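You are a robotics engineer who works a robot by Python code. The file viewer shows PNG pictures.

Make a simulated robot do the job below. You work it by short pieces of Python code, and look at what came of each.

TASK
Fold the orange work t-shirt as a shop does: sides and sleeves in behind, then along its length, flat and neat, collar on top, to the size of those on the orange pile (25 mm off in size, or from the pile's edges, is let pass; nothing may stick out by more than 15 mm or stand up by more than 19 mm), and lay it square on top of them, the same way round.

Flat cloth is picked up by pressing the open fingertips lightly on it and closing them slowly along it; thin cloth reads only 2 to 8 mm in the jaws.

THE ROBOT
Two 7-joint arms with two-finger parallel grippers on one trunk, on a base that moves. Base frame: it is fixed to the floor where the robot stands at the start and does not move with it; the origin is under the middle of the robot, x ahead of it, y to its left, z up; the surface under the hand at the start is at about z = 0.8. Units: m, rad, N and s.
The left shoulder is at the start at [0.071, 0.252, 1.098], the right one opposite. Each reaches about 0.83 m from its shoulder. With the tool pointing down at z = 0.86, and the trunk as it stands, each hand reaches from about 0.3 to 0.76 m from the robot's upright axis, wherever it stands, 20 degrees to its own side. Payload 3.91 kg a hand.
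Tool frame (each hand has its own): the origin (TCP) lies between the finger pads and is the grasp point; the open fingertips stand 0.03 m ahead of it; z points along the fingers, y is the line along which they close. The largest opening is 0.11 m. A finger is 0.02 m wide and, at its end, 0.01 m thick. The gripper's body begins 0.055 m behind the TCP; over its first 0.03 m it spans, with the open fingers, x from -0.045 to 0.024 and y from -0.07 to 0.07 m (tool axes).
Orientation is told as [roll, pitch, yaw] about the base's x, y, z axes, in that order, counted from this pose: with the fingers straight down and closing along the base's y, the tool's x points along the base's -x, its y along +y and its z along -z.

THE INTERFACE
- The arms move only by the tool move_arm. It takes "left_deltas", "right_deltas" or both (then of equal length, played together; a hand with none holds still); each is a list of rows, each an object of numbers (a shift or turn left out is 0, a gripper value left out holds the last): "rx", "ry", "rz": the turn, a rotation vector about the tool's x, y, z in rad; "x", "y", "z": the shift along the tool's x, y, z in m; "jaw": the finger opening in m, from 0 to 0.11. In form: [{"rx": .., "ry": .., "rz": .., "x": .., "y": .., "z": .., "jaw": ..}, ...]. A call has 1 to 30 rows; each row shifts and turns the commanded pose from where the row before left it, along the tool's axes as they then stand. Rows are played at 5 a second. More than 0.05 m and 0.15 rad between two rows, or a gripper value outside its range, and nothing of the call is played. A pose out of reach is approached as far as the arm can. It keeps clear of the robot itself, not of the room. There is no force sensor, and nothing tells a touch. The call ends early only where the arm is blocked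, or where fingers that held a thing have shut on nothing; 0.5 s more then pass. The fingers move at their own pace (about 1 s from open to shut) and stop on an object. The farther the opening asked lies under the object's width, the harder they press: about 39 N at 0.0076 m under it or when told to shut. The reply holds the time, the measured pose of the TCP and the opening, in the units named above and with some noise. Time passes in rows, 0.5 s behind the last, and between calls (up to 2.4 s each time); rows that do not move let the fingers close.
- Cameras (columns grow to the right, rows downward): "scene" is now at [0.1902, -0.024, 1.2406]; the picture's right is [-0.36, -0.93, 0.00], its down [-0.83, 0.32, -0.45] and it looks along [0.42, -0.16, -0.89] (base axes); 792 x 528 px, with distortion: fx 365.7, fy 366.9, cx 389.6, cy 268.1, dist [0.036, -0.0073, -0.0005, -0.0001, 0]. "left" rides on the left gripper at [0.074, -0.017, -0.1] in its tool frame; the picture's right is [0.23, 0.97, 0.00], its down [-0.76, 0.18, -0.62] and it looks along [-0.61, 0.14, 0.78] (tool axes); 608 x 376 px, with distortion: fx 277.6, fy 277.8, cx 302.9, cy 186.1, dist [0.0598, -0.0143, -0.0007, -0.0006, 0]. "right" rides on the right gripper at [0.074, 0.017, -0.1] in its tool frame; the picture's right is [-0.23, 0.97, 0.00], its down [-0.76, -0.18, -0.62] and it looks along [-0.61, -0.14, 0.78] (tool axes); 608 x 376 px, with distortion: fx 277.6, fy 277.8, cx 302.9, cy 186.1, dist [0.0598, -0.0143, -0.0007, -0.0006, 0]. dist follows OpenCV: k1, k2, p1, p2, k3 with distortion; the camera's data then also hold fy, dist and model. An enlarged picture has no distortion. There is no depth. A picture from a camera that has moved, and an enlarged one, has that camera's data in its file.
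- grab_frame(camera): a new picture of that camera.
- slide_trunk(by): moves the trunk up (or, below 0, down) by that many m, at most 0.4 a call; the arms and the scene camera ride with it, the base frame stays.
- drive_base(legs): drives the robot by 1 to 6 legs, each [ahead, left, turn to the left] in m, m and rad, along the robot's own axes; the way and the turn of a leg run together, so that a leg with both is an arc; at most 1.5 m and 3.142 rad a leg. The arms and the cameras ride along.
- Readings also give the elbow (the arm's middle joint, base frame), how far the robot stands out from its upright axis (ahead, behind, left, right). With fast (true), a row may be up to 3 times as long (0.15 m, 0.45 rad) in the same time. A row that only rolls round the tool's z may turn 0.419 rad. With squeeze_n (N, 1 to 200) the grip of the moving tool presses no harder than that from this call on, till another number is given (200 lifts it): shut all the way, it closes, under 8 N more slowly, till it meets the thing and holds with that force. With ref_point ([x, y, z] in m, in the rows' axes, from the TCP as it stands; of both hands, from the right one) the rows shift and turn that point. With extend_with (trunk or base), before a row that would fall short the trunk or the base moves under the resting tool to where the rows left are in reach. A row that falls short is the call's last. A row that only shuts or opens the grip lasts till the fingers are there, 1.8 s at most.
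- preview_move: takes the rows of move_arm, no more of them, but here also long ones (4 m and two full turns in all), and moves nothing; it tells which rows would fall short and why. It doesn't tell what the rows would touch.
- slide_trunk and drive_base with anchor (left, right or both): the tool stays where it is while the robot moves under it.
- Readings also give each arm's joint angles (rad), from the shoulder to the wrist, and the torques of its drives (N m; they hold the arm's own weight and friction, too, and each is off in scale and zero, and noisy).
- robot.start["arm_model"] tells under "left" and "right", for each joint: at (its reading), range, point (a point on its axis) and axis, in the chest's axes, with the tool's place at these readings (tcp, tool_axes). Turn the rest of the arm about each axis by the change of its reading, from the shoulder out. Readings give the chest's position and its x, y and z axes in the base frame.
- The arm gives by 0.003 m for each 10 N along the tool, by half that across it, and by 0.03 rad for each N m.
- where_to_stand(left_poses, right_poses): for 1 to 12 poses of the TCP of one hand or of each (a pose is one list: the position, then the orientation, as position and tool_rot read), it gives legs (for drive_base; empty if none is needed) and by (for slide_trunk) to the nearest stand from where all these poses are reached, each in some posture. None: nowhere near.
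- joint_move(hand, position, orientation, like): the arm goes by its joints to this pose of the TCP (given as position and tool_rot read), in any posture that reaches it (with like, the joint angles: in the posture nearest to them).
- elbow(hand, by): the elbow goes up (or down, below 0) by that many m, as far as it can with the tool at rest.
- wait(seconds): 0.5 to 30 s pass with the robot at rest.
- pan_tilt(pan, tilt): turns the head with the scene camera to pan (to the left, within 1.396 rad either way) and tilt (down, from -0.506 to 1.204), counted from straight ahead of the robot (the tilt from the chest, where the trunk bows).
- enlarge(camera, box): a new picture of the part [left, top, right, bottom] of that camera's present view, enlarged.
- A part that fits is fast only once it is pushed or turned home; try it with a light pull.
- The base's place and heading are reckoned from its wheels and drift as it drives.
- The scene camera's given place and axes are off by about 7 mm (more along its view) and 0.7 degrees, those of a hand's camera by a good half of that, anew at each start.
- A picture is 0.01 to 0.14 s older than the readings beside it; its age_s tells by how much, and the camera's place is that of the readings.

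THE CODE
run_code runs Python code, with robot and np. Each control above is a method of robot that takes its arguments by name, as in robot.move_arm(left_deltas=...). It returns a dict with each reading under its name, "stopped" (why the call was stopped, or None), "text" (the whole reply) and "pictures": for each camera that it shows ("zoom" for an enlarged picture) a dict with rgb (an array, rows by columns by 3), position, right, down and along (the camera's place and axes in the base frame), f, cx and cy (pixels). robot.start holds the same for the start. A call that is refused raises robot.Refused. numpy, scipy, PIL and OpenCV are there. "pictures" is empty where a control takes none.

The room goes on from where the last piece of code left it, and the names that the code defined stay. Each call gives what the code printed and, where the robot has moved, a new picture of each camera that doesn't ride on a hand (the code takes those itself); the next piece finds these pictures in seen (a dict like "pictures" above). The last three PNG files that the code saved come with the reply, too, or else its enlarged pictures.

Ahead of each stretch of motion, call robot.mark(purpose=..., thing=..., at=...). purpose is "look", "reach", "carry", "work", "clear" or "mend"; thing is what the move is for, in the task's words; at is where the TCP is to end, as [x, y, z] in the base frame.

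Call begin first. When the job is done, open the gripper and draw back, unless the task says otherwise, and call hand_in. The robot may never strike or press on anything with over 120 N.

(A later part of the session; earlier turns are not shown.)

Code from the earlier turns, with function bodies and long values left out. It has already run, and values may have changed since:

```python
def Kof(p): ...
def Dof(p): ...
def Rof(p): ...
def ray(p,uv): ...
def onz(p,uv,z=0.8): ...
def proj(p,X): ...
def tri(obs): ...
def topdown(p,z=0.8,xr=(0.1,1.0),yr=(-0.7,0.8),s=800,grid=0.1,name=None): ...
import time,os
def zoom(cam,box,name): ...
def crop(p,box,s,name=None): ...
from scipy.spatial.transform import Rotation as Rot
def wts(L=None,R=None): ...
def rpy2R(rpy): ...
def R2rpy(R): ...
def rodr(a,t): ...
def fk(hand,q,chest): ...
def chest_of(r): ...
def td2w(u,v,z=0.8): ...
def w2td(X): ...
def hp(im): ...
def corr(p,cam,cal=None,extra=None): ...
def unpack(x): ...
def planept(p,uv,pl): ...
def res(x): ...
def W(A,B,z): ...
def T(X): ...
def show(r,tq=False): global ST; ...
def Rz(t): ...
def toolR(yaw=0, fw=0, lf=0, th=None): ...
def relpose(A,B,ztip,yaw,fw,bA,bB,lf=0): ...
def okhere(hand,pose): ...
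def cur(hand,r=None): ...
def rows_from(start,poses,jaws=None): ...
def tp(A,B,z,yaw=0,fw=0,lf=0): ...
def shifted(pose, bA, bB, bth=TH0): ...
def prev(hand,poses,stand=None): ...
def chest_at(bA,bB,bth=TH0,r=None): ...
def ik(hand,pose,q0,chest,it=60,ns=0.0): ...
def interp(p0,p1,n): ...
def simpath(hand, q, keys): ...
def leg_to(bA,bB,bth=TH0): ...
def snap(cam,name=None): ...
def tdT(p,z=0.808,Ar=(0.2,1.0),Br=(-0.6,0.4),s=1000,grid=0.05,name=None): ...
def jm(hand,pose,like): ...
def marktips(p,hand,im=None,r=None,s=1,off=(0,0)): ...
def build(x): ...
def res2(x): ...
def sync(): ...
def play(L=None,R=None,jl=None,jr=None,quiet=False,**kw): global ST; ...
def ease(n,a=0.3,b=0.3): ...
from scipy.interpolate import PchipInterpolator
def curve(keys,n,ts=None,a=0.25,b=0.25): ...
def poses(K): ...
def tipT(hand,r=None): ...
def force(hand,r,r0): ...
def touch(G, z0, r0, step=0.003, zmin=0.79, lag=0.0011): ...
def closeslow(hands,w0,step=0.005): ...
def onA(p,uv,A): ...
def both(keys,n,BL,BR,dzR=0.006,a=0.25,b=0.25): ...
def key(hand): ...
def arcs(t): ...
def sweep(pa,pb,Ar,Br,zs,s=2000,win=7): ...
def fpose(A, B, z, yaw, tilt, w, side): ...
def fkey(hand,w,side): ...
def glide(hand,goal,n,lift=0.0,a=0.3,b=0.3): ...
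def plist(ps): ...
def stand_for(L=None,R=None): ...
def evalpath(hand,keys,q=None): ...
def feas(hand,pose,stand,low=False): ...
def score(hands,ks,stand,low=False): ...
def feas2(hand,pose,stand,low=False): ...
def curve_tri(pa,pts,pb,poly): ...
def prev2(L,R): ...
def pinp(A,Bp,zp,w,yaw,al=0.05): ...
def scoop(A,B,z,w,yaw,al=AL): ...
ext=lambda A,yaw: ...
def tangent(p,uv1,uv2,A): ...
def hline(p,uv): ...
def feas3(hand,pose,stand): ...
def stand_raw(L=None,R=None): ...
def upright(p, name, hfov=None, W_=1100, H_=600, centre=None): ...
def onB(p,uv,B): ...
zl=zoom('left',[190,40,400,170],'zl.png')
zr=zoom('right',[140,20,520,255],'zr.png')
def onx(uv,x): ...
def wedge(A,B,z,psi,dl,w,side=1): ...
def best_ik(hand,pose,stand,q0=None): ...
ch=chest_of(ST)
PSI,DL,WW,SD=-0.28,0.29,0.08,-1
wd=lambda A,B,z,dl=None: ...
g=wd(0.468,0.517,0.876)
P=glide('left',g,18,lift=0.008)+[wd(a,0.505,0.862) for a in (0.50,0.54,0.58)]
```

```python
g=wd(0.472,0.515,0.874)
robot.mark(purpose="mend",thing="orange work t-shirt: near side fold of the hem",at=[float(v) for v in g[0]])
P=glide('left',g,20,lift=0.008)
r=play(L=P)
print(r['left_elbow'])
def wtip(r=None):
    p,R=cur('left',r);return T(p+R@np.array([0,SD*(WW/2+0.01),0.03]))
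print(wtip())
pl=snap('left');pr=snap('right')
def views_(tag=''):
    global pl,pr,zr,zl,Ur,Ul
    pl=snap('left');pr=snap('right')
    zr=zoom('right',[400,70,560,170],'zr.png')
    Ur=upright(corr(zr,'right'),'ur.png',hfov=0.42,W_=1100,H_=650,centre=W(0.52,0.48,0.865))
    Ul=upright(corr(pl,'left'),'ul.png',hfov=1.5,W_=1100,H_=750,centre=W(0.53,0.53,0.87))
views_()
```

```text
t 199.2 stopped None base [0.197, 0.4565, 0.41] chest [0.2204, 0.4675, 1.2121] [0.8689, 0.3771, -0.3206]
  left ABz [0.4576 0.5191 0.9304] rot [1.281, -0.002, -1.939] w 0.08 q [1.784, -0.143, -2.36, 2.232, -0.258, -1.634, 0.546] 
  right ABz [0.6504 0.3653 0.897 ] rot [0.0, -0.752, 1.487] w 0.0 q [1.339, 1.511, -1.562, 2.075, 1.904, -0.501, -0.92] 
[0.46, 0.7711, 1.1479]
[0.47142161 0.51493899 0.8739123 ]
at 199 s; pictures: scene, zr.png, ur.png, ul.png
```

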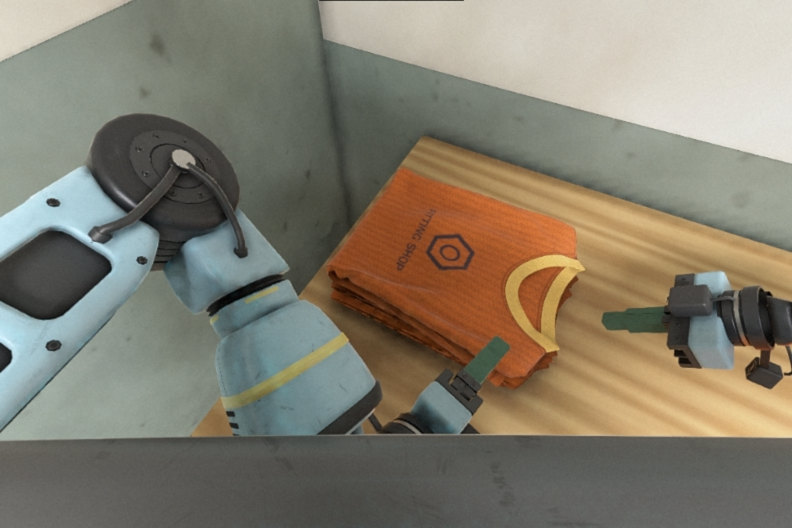

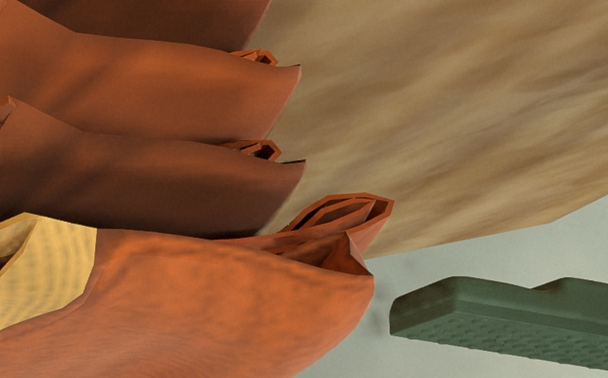

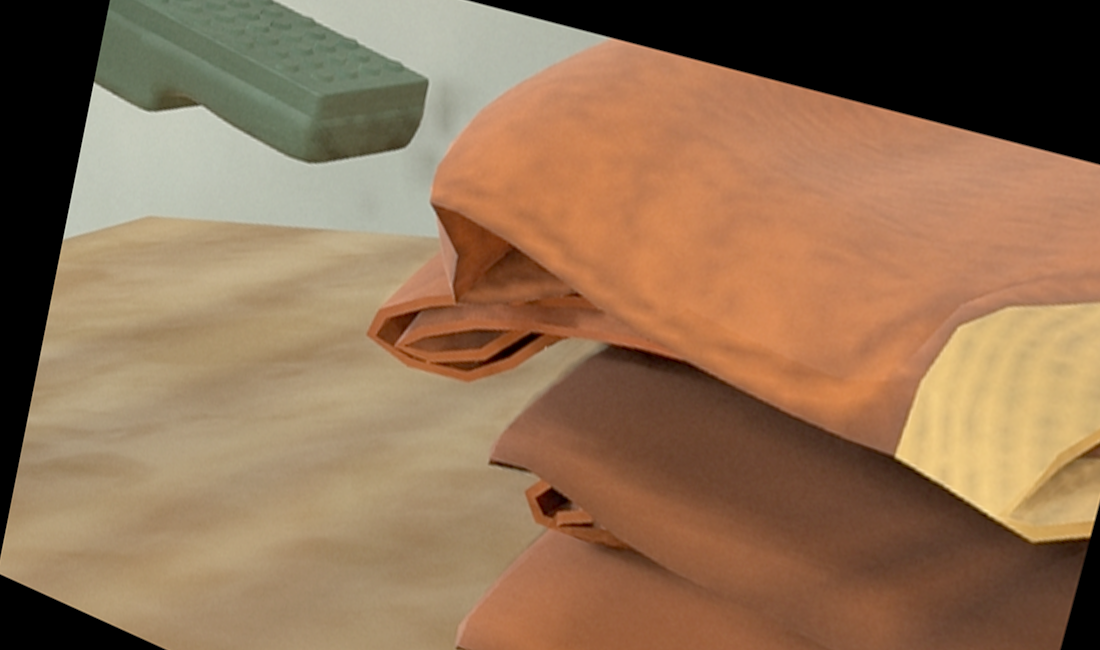

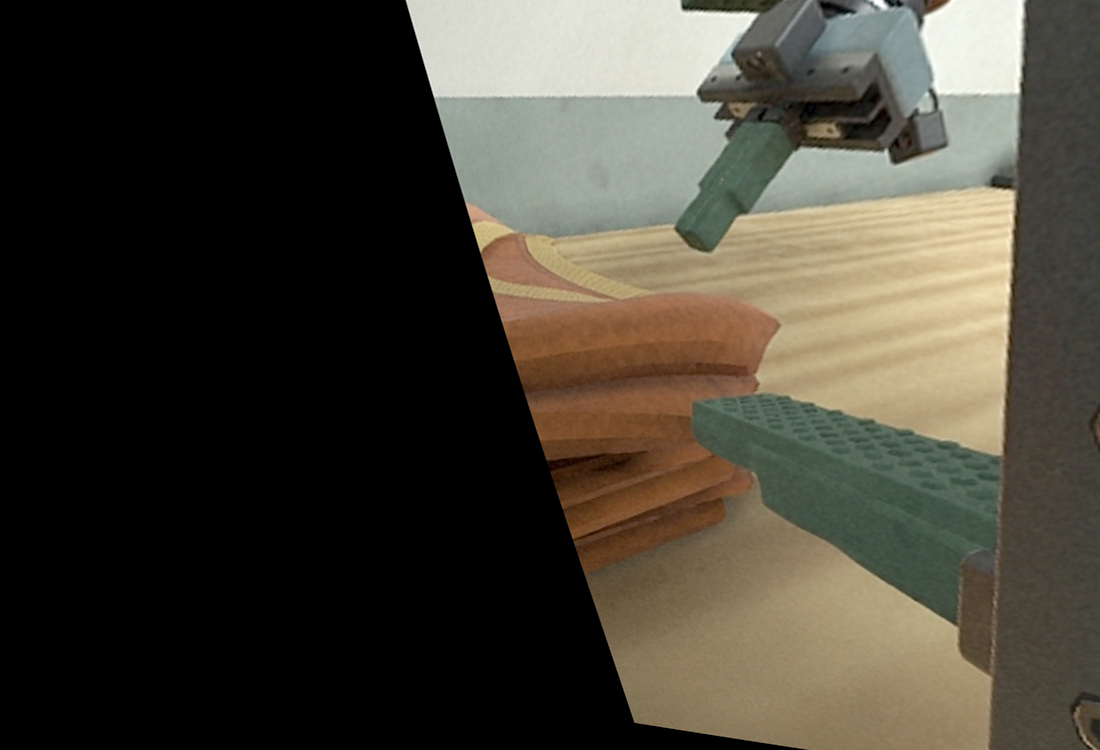

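```python
def fcorners(r=None):
    p,R=cur('left',r);return np.array([p+R@np.array([x,SD*(WW/2+y),0.03]) for x,y in((-0.01,0),(0.01,0),(-0.01,0.01),(0.01,0.01))])
C=fcorners();print(np.round([T(c) for c in C],4));print(np.round(proj(Ur,C)),np.round(proj(Ul,C)))
for nm,a,b in [('shoulder corner',(432,204),(780,324)),('shoulder low',(456,303),(757,374)),('hem top corner',(381,310),(758,383))]:
    X,e=tri([(Ur,a),(Ul,b)]);print(nm,np.round(T(X),4),e)
for nm,a,Bv in [('hem tip',(367,334),0.487),('hem bottom',(470,380),0.485),('flap top',(530,312),0.482),('flap top2',(600,322),0.478),('pile corner',(490,462),0.475),('pile top',(620,345),0.49),('pile hem',(527,495),0.495)]:
    print(nm,np.round(onB(Ur,a,Bv),4))
```

```text
[[0.4714 0.5046 0.8835]
 [0.477  0.5238 0.8835]
 [0.4686 0.5053 0.8739]
 [0.4742 0.5245 0.8739]]
[[269. 100.]
 [385.  85.]
 [254. 176.]
 [370. 158.]] [[767. 391.]
 [686. 399.]
 [768. 434.]
 [688. 443.]]
shoulder corner [0.5157 0.455  0.8801] [array([-30.6,  13.8]), array([-8.8, -5.2])]
shoulder low [0.5107 0.4687 0.8672] [array([-33.7,  13.9]), array([-10.6,  -6.1])]
hem top corner [0.5029 0.4725 0.8663] [array([-7.2,  2.5]), array([-2.4, -1.2])]
hem tip [0.4941 0.487  0.8602]
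hem bottom [0.508  0.485  0.8567]
flap top [0.5167 0.482  0.8657]
flap top2 [0.5266 0.478  0.8663]
pile corner [0.5153 0.475  0.8507]
pile top [0.5238 0.49   0.8611]
pile hem [0.5102 0.495  0.8413]
at 199 s; pictures: none, as the robot has not moved
```

```python
def shiftcam(p,d):
    q=dict(p);q['position']=np.array(p['position'])+d;return q
d=-(47/Ur['f']*0.325)*np.array(Ur['right'])+(4/Ur['f']*0.325)*np.array(Ur['down'])
print(np.round(T(d),4));DR=d
U2=shiftcam(Ur,DR);print(np.round(proj(U2,C)))
for nm,a,b in [('shoulder corner',(432,204),(780,324)),('shoulder low',(456,303),(757,374)),('hem top corner',(381,310),(758,383))]:
    X,e=tri([(U2,a),(Ul,b)]);print(nm,np.round(T(X),4),e)
for nm,a,Bv in [('hem tip',(367,334),0.478),('hem bottom',(470,380),0.478),('flap top',(530,312),0.475),('flap top2',(600,322),0.472),('pile corner',(490,462),0.47),('pile top',(620,345),0.485),('pile hem',(527,495),0.49)]:
    print(nm,np.round(onB(U2,a,Bv),4))
zl=zoom('left',[130,0,400,170],'zl.png')
Uz=upright(corr(zl,'left'),'uz.png',hfov=0.8,W_=1100,H_=900,centre=W(0.505,0.50,0.862))
```

```text
[-0.0053 -0.0026 -0.0005]
[[318.  96.]
 [432.  81.]
 [303. 172.]
 [416. 154.]]
shoulder corner [0.5111 0.4566 0.8802] [array([-4.1,  1.9]), array([-1.2, -0.7])]
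shoulder low [0.5066 0.4694 0.8673] [array([-8.3,  3.4]), array([-2.7, -1.5])]
hem top corner [0.4991 0.4728 0.8664] [array([18.3, -6.4]), array([6.4, 3.3])]
hem tip [0.4923 0.478  0.8614]
hem bottom [0.5049 0.478  0.8574]
flap top [0.5135 0.475  0.8663]
flap top2 [0.5228 0.472  0.8666]
pile corner [0.5112 0.47   0.8509]
pile top [0.5195 0.485  0.8612]
pile hem [0.506  0.49   0.8415]
at 199 s; pictures: zl.png, uz.png
```

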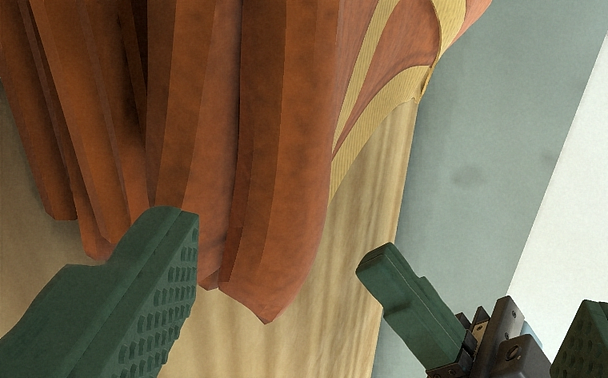

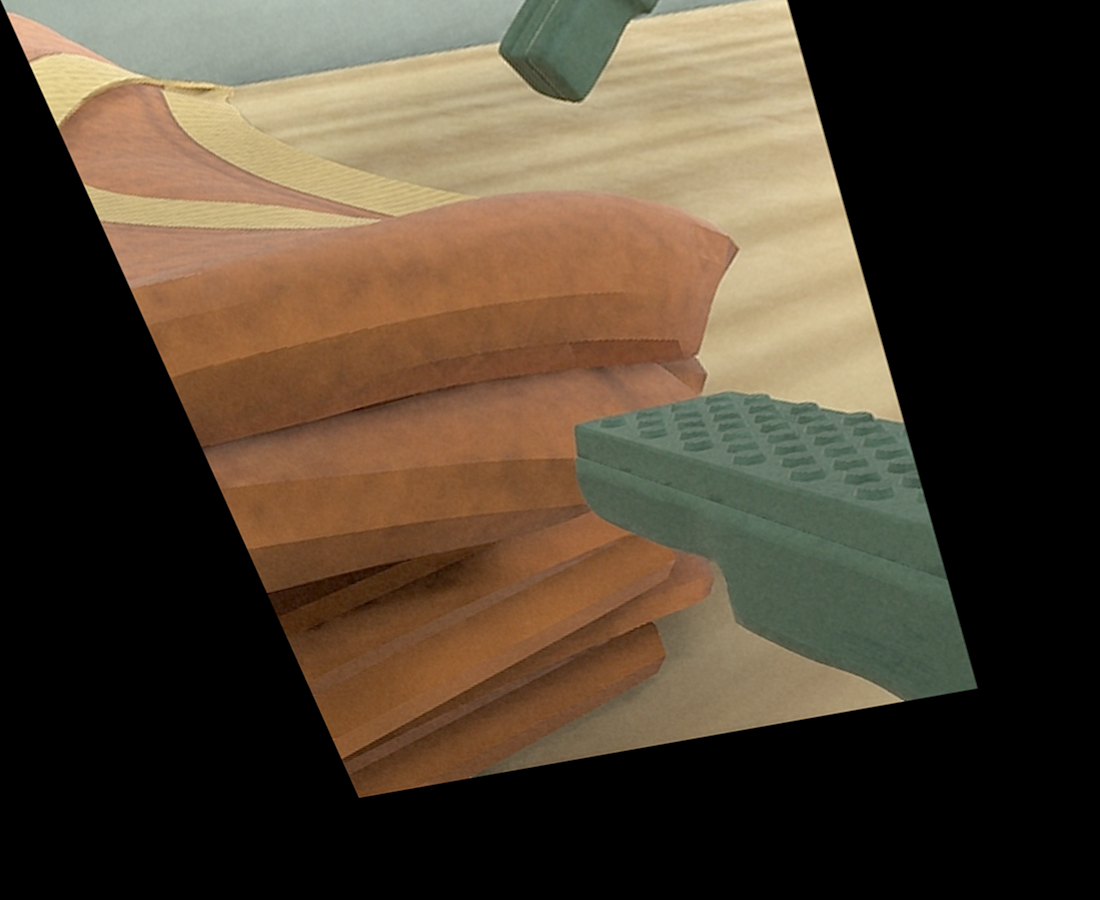

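```python
r0=ST
K=PchipInterpolator([0,0.35,0.6,0.8,1],np.array([(0.472,0.515,0.874),(0.494,0.506,0.869),(0.501,0.503,0.860),(0.510,0.502,0.861),(0.520,0.502,0.868)]))(np.linspace(0,1,10)[1:])
P=[wd(*k) for k in K]
robot.mark(purpose="mend",thing="orange work t-shirt: near side fold of the hem",at=[float(v) for v in P[-1][0]])
r=play(L=P,quiet=True);print(np.round(wtip(),4),np.round(force('left',r,r0),1))
views_()
```

```text
[0.5198 0.502  0.8683] [-1.7  0.  -2.4]
at 201 s; pictures: scene, zr.png, ur.png, ul.png
```

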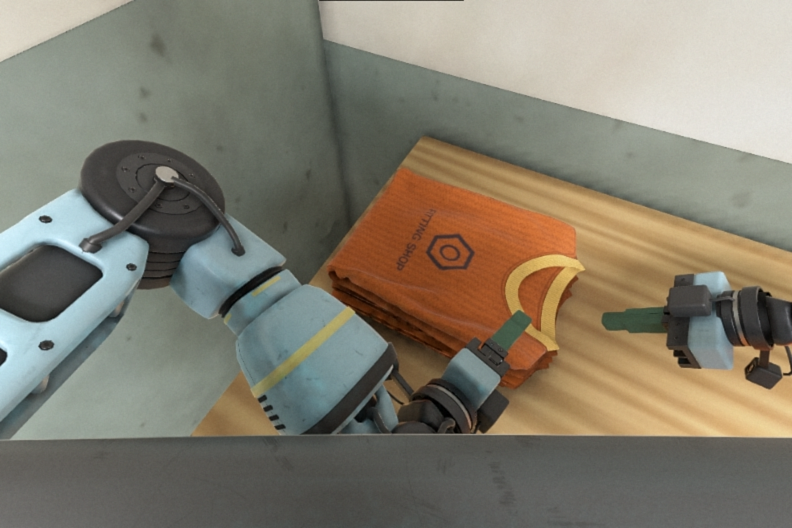

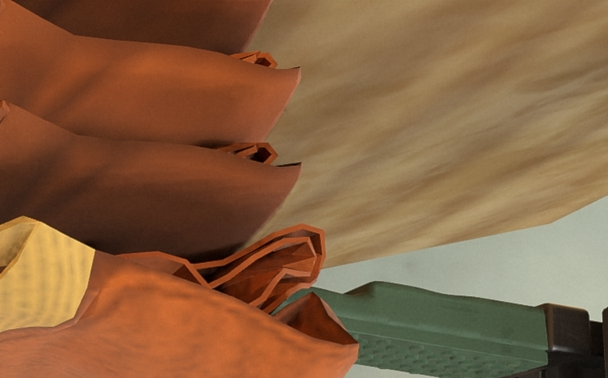

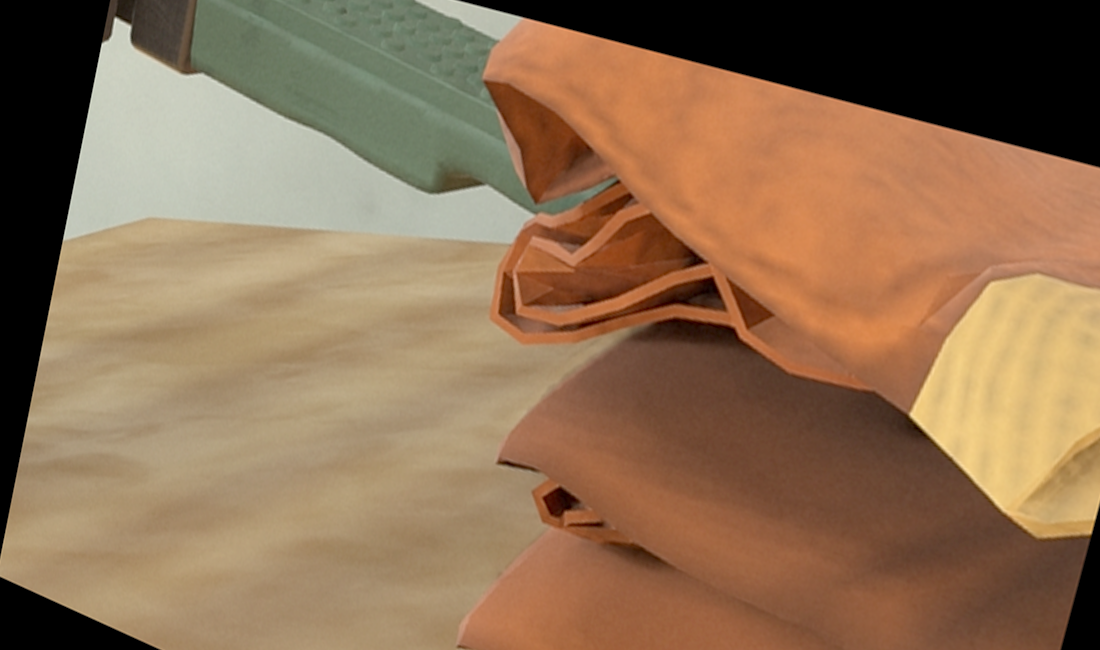

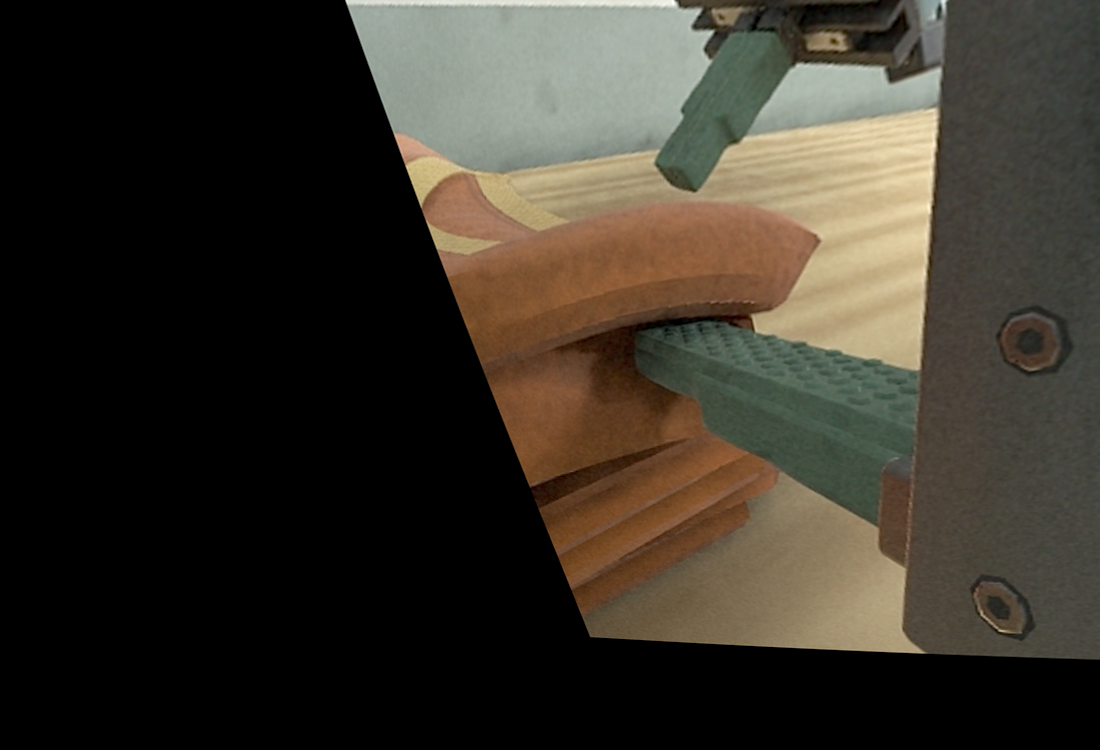

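```python
zw=zoom('right',[140,20,520,255],'zr.png')
Uw=upright(corr(zw,'right'),'uw.png',hfov=1.25,W_=1400,H_=700,centre=W(0.65,0.47,0.85))
z2=zoom('right',[420,100,520,162],'z2.png')
U3=upright(corr(z2,'right'),'u3.png',hfov=0.3,W_=1200,H_=700,centre=W(0.535,0.475,0.868))
U2=shiftcam(Ur,DR)
for nm,a,Bv in [('hem tip',(491,318),0.478),('hem bottom',(530,343),0.478),('flap top',(620,185),0.475),('back bump',(710,266),0.472),('hem edge',(800,375),0.46)]:
    print(nm,np.round(onB(U2,a,Bv),4))
for nm,a,b in [('shoulder corner',(485,80),(820,238)),('shoulder low',(535,203),(778,308))]:
    X,e=tri([(U2,a),(Ul,b)]);print(nm,np.round(T(X),4),e)
```

```text
hem tip [0.5074 0.478  0.8645]
hem bottom [0.5121 0.478  0.8622]
flap top [0.5237 0.475  0.8804]
back bump [0.5348 0.472  0.8734]
hem edge [0.5486 0.46   0.8661]
shoulder corner [0.5162 0.459  0.8925] [array([ 0.4, -0.1]), array([0.1, 0.1])]
shoulder low [0.5145 0.4734 0.8781] [array([-2.3,  0.6]), array([-1. , -0.4])]
at 201 s; pictures: uw.png, z2.png, u3.png
```

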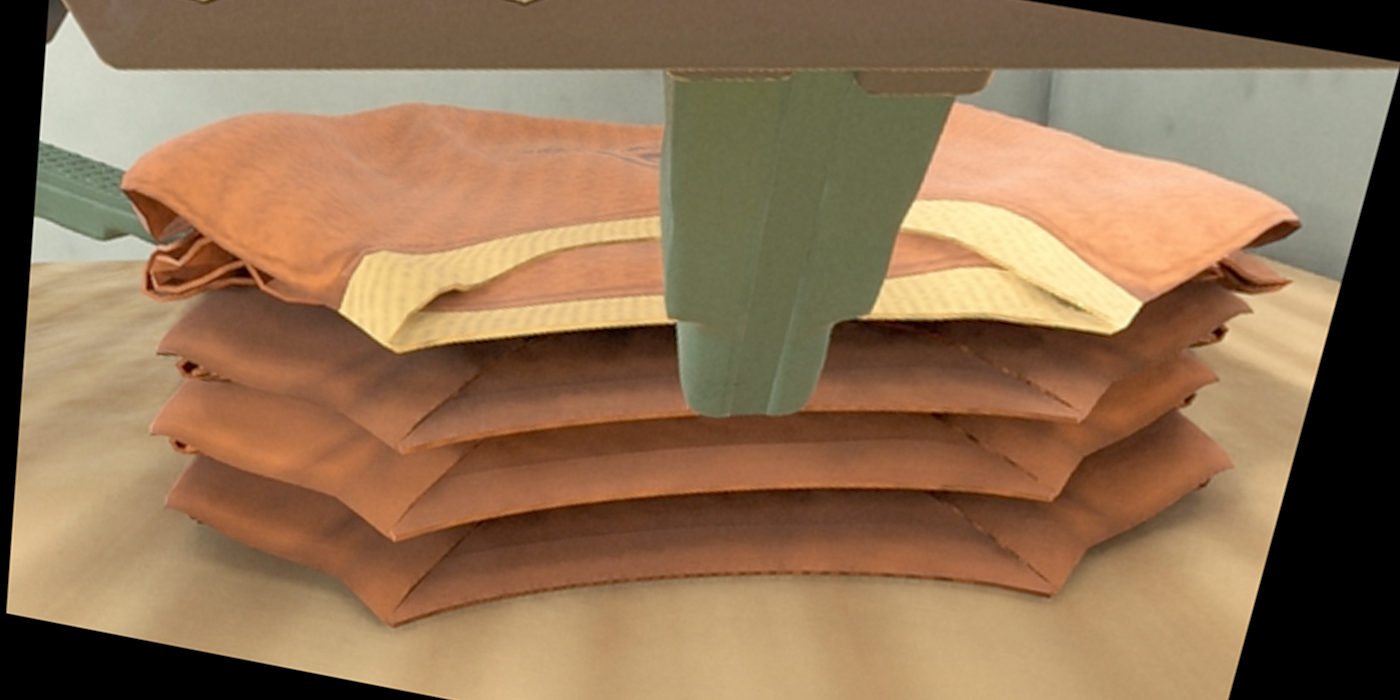

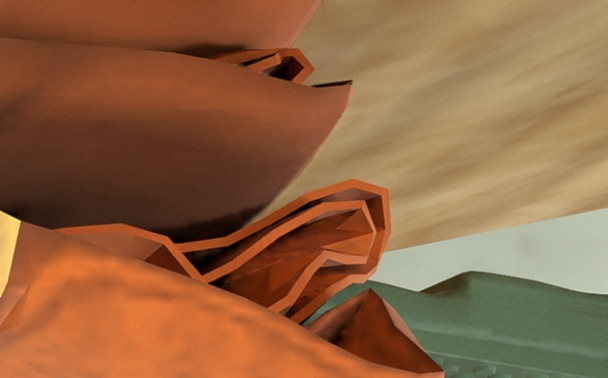

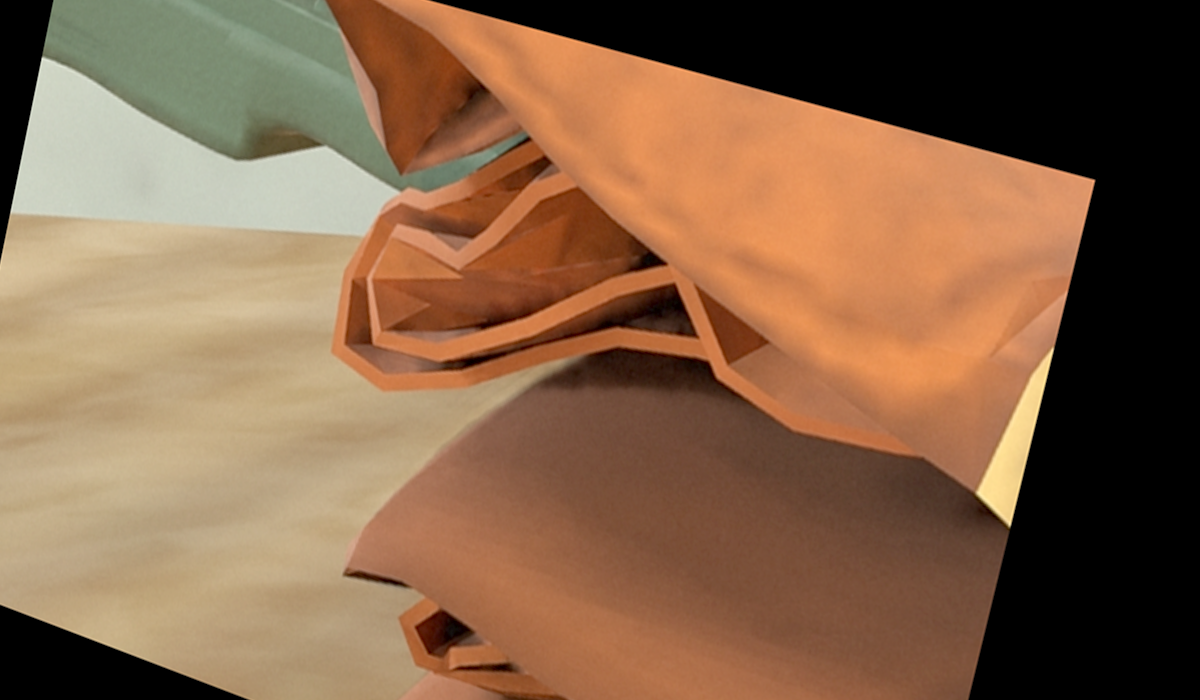

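```python
K=PchipInterpolator([0,0.5,1],np.array([(0.520,0.502,0.868),(0.531,0.504,0.871),(0.542,0.507,0.872)]))(np.linspace(0,1,5)[1:])
P=[wd(*k) for k in K]
robot.mark(purpose="mend",thing="orange work t-shirt: near side fold of the hem",at=[float(v) for v in P[-1][0]])
r=play(L=P,quiet=True);print(np.round(wtip(),4),np.round(force('left',r,r0),1))
def views_(tag=''):
    global pl,pr,zr,zl,Ur,Ul,Uw
    pl=snap('left');pr=snap('right')
    zw=zoom('right',[140,20,520,255],'zr.png')
    zr=zoom('right',[380,85,540,185],'zr.png')
    Uw=upright(corr(zw,'right'),'uw.png',hfov=1.25,W_=1400,H_=700,centre=W(0.65,0.47,0.85))
    Ur=upright(corr(zr,'right'),'ur.png',hfov=0.42,W_=1100,H_=650,centre=W(0.54,0.48,0.872))
    Ul=upright(corr(pl,'left'),'ul.png',hfov=1.5,W_=1100,H_=750,centre=W(0.53,0.50,0.87))
views_()
```

```text
[0.5415 0.5068 0.8726] [ 0.2 -1.8 -4.3]
at 203 s; pictures: scene, uw.png, ur.png, ul.png
```

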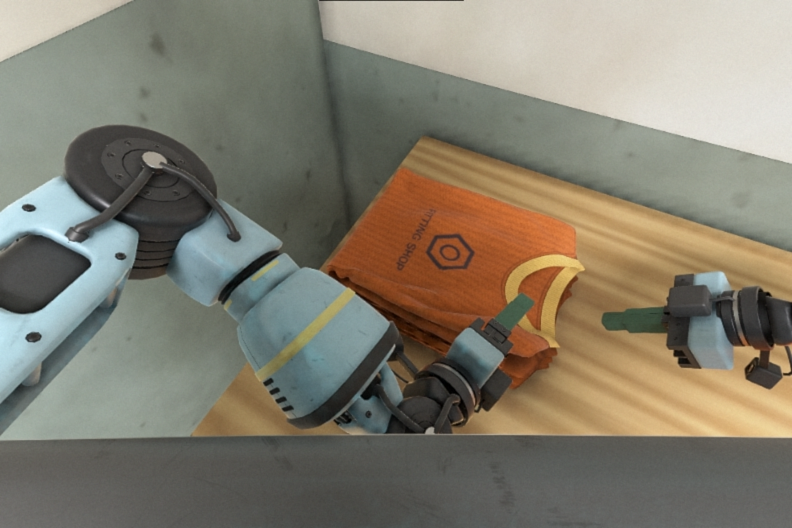

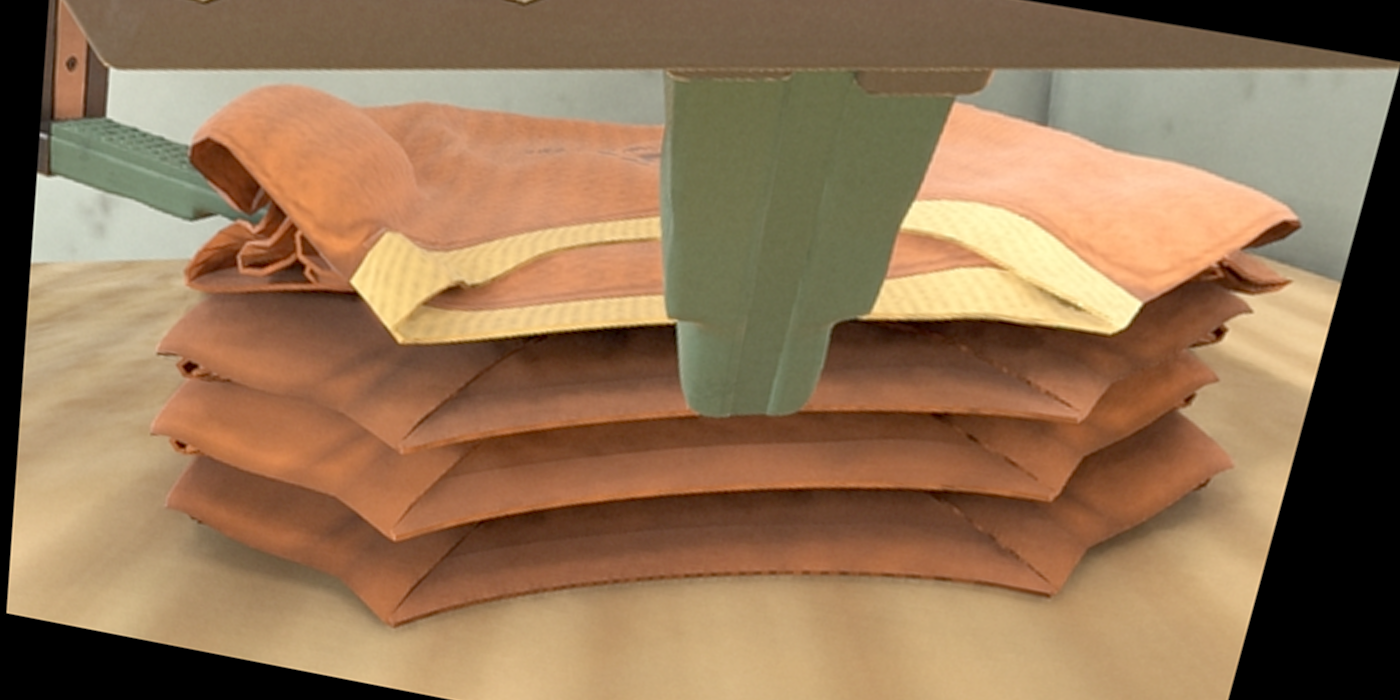

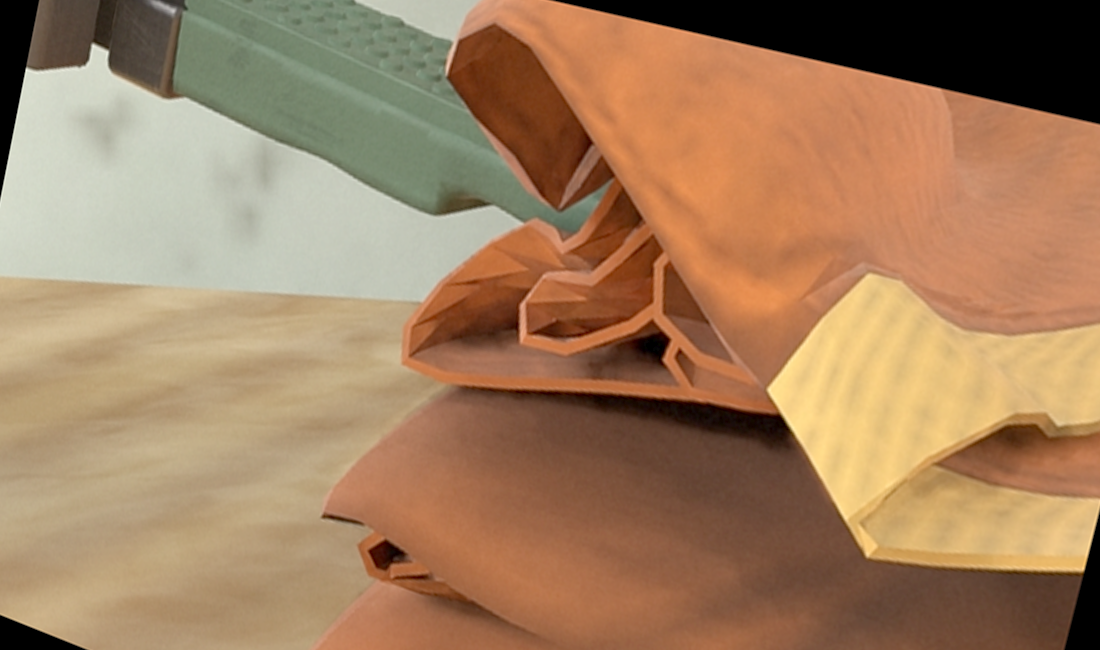

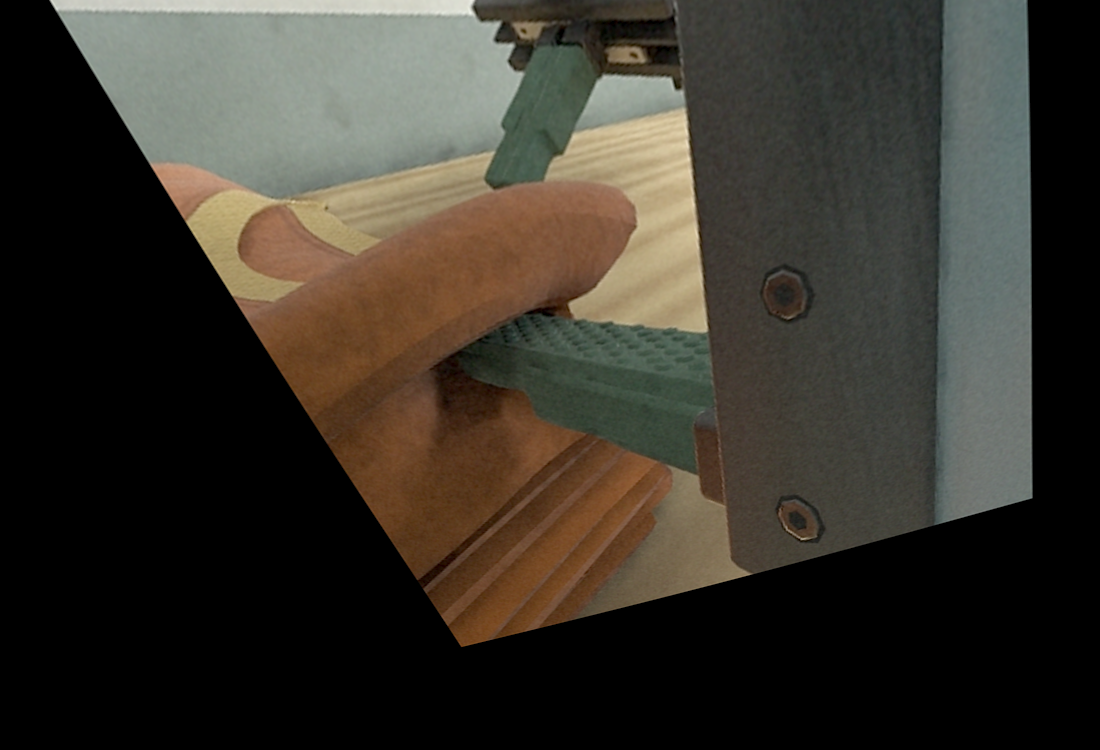

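```python
z2=zoom('right',[415,110,495,160],'z2.png')
U3=upright(corr(z2,'right'),'u3.png',hfov=0.24,W_=1300,H_=900,centre=W(0.547,0.475,0.874))
zs=zoom('scene',[440,250,620,400],'zs.png')
zl=zoom('left',[130,0,400,170],'zl.png')
Uz=upright(corr(zl,'left'),'uz.png',hfov=0.9,W_=1100,H_=1000,centre=W(0.53,0.50,0.875))
```

```text
at 203 s; pictures: zs.png, zl.png, uz.png
```

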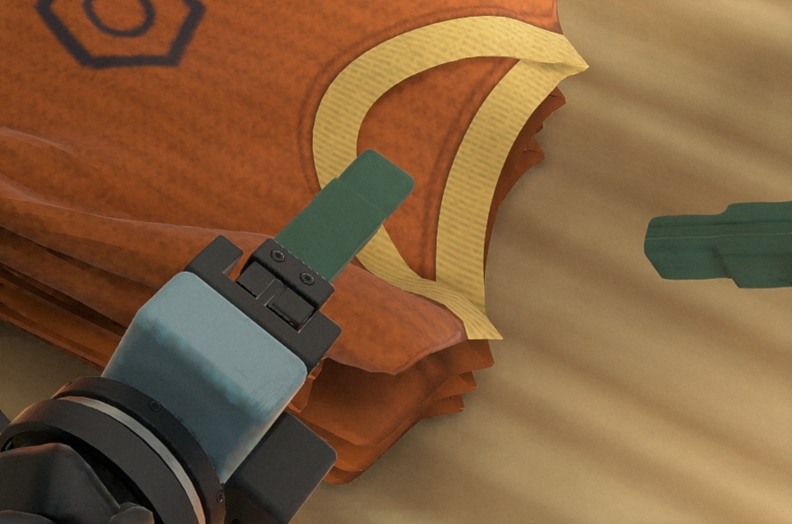

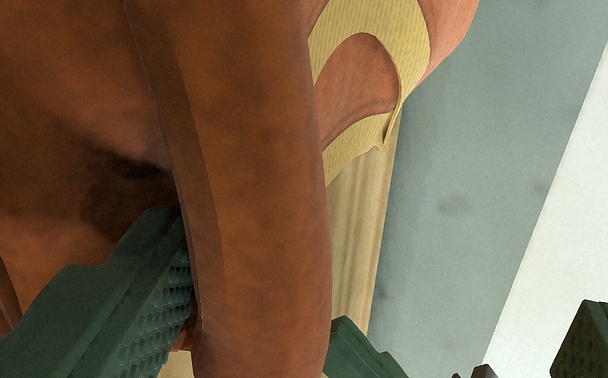

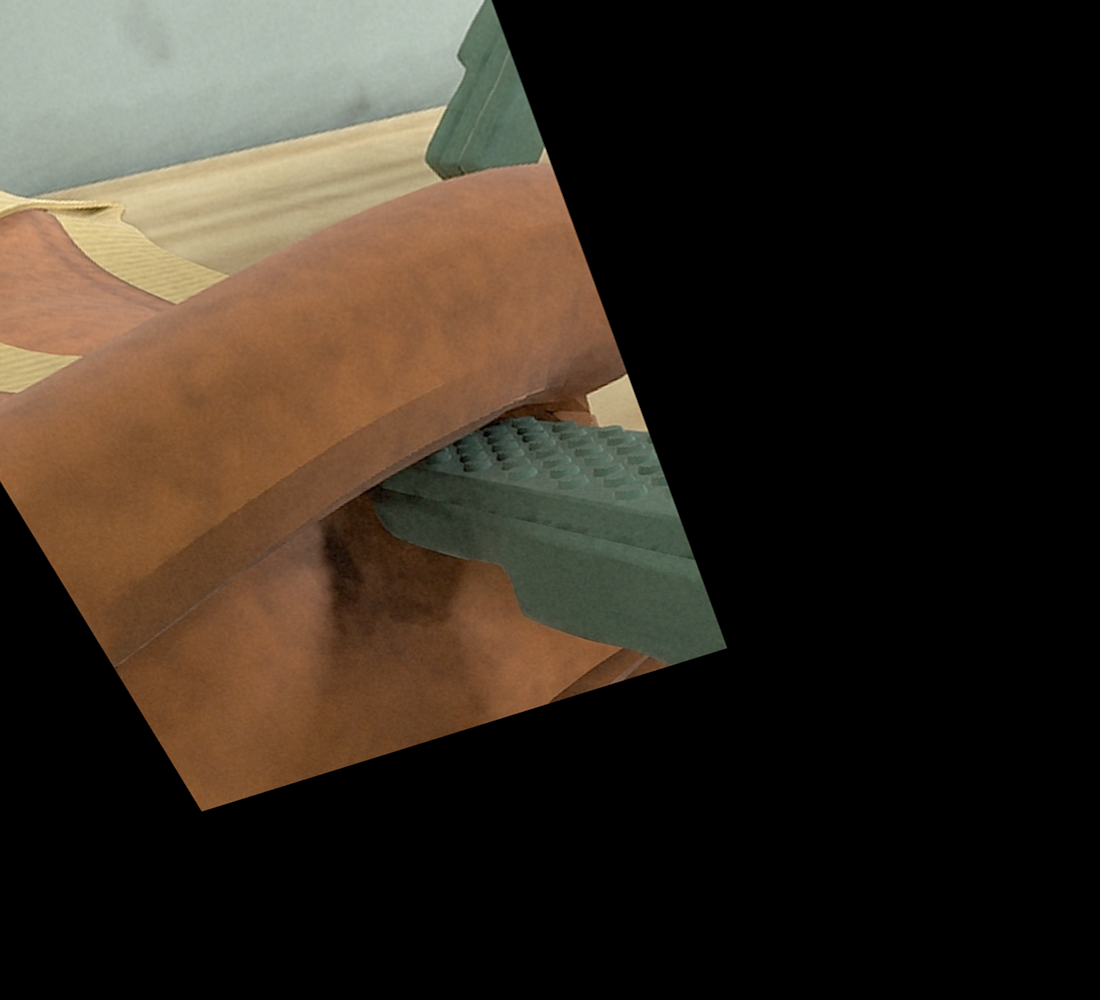

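View /tmp/u3.png

```text
The path /tmp/u3.png does not exist. Please provide a valid path.
```

```python
U3=upright(corr(z2,'right'),'u3.png',hfov=0.24,W_=1300,H_=900,centre=W(0.547,0.475,0.874))
print(os.getcwd())
U4=shiftcam(U3,DR);print(np.round(proj(U4,fcorners())))
```

```text
/workdir/runs/start0
[[ 803.  201.]
 [1009.  159.]
 [ 756.  379.]
 [ 963.  328.]]
at 203 s; pictures: u3.png
```

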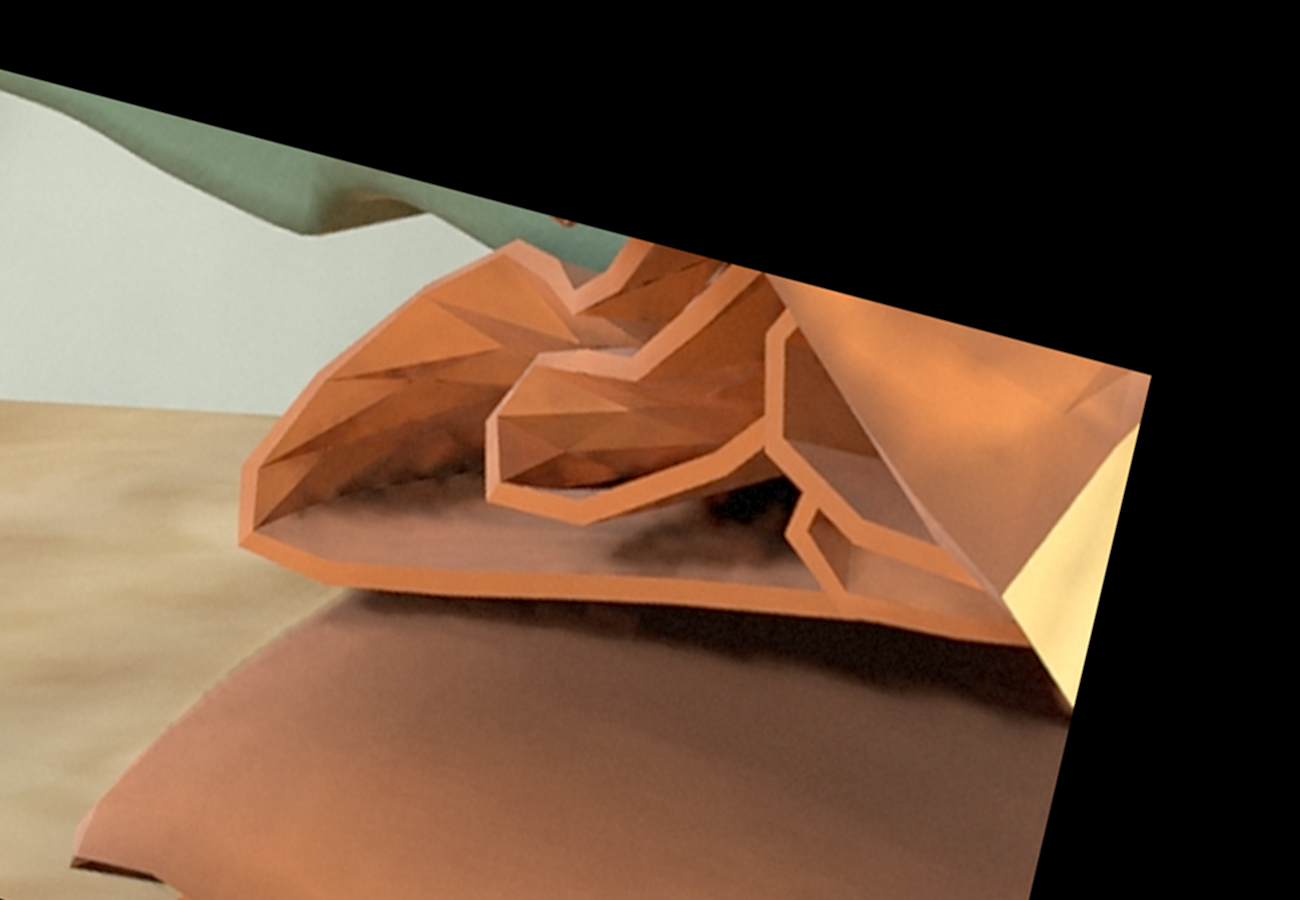

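```python
K=PchipInterpolator([0,0.35,1],np.array([(0.542,0.507,0.872),(0.534,0.507,0.879),(0.515,0.508,0.882)]))(np.linspace(0,1,6)[1:])
P=[wd(*k) for k in K]
robot.mark(purpose="mend",thing="orange work t-shirt: near shoulder",at=[float(v) for v in P[-1][0]])
r=play(L=P,quiet=True);print(np.round(wtip(),4))
views_()
```

```text
[0.515  0.5086 0.8826]
at 204 s; pictures: scene, uw.png, ur.png, ul.png
```

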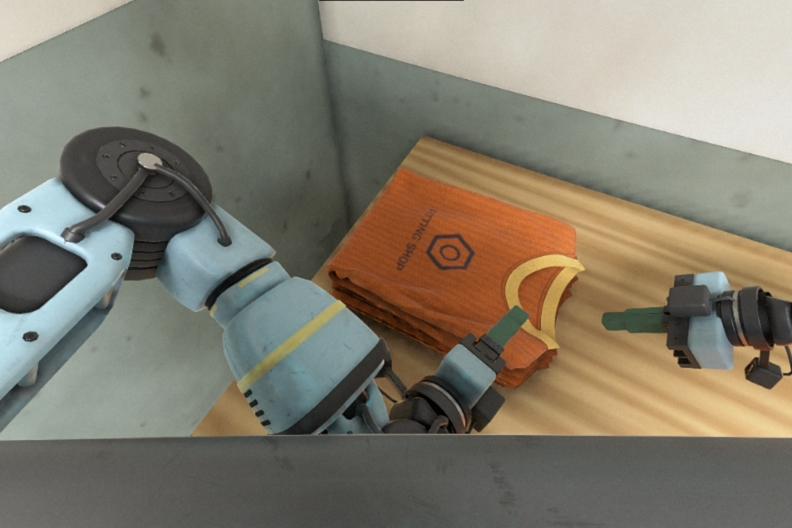

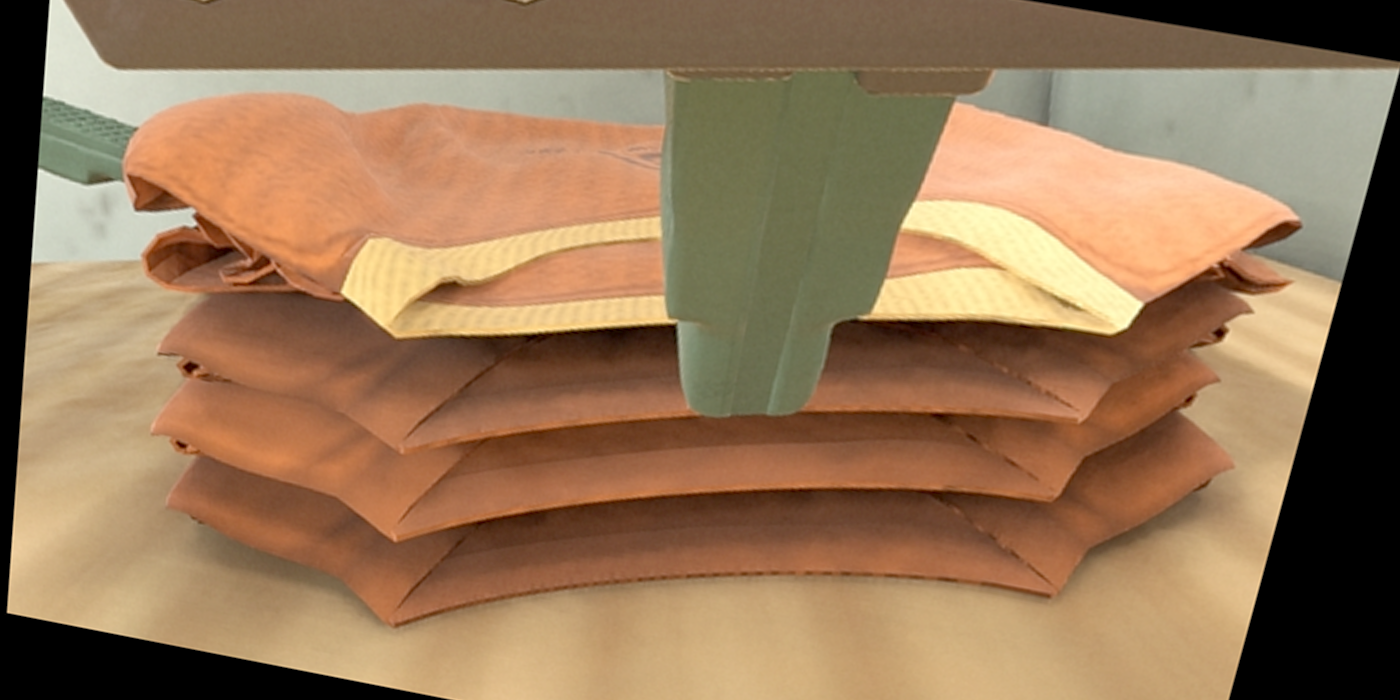

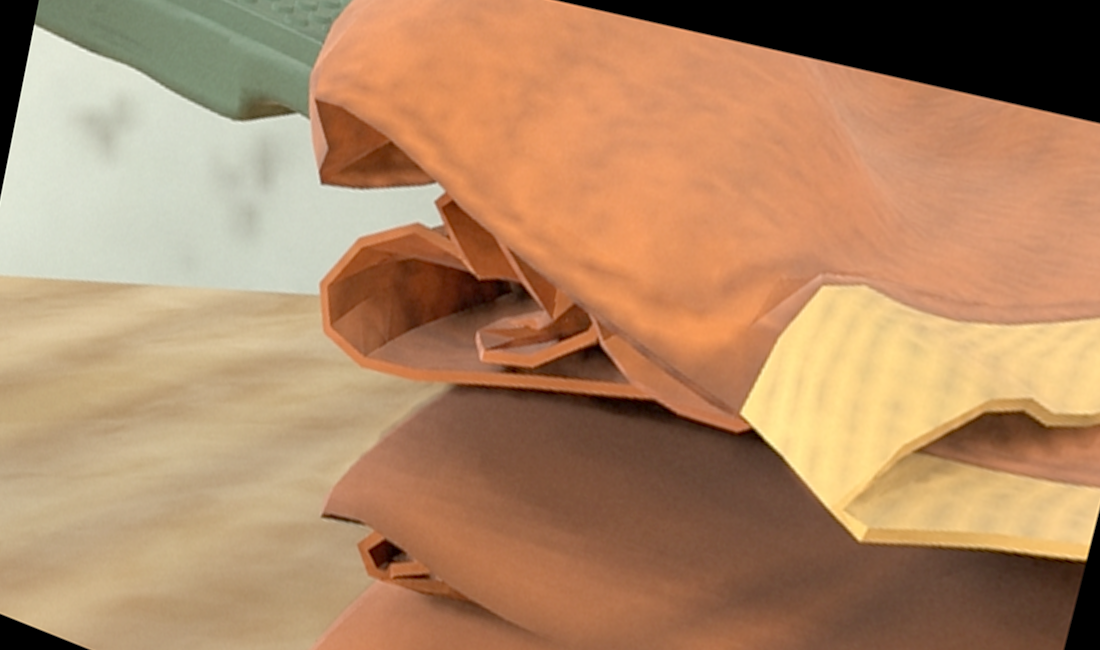

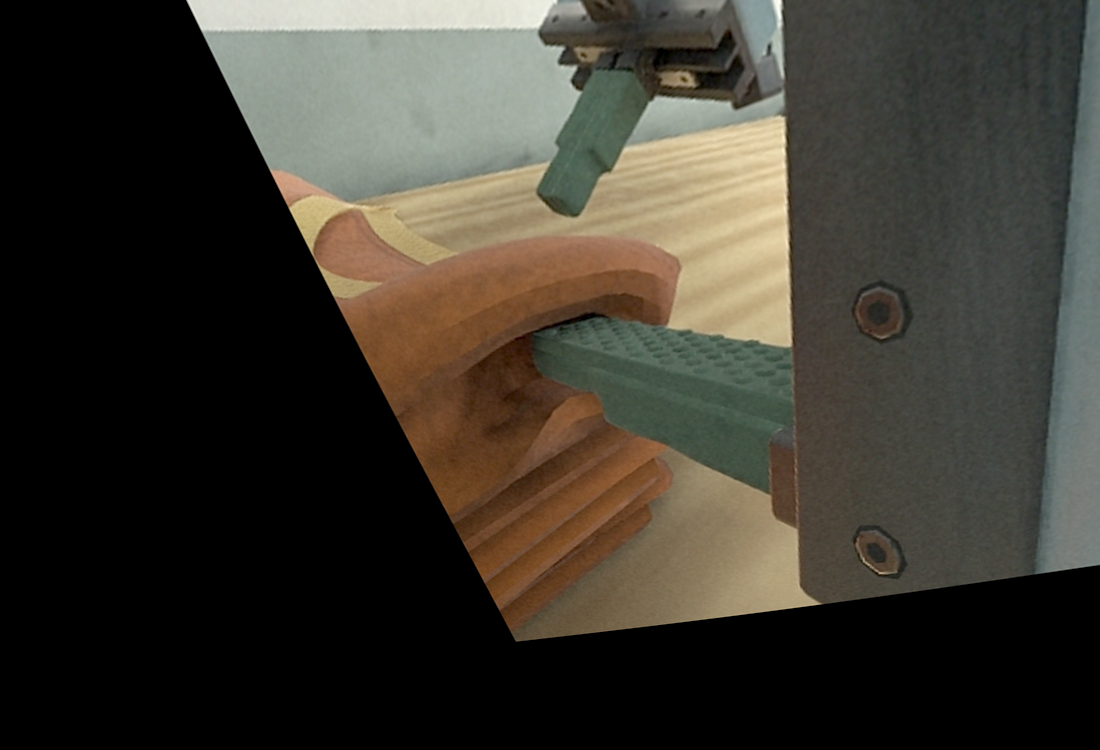

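```python
r0=ST
K=PchipInterpolator([0,0.4,0.75,1],np.array([(0.515,0.508,0.882),(0.534,0.503,0.883),(0.549,0.502,0.880),(0.555,0.502,0.874)]))(np.linspace(0,1,8)[1:])
P=[wd(*k) for k in K]
robot.mark(purpose="mend",thing="orange work t-shirt: slack of the hem's near flap",at=[float(v) for v in P[-1][0]])
r=play(L=P,quiet=True);print(np.round(wtip(),4),np.round(force('left',r,r0),1))
views_()
```

```text
[0.5539 0.5021 0.8748] [-1.5 -0.  -1. ]
at 207 s; pictures: scene, uw.png, ur.png, ul.png
```

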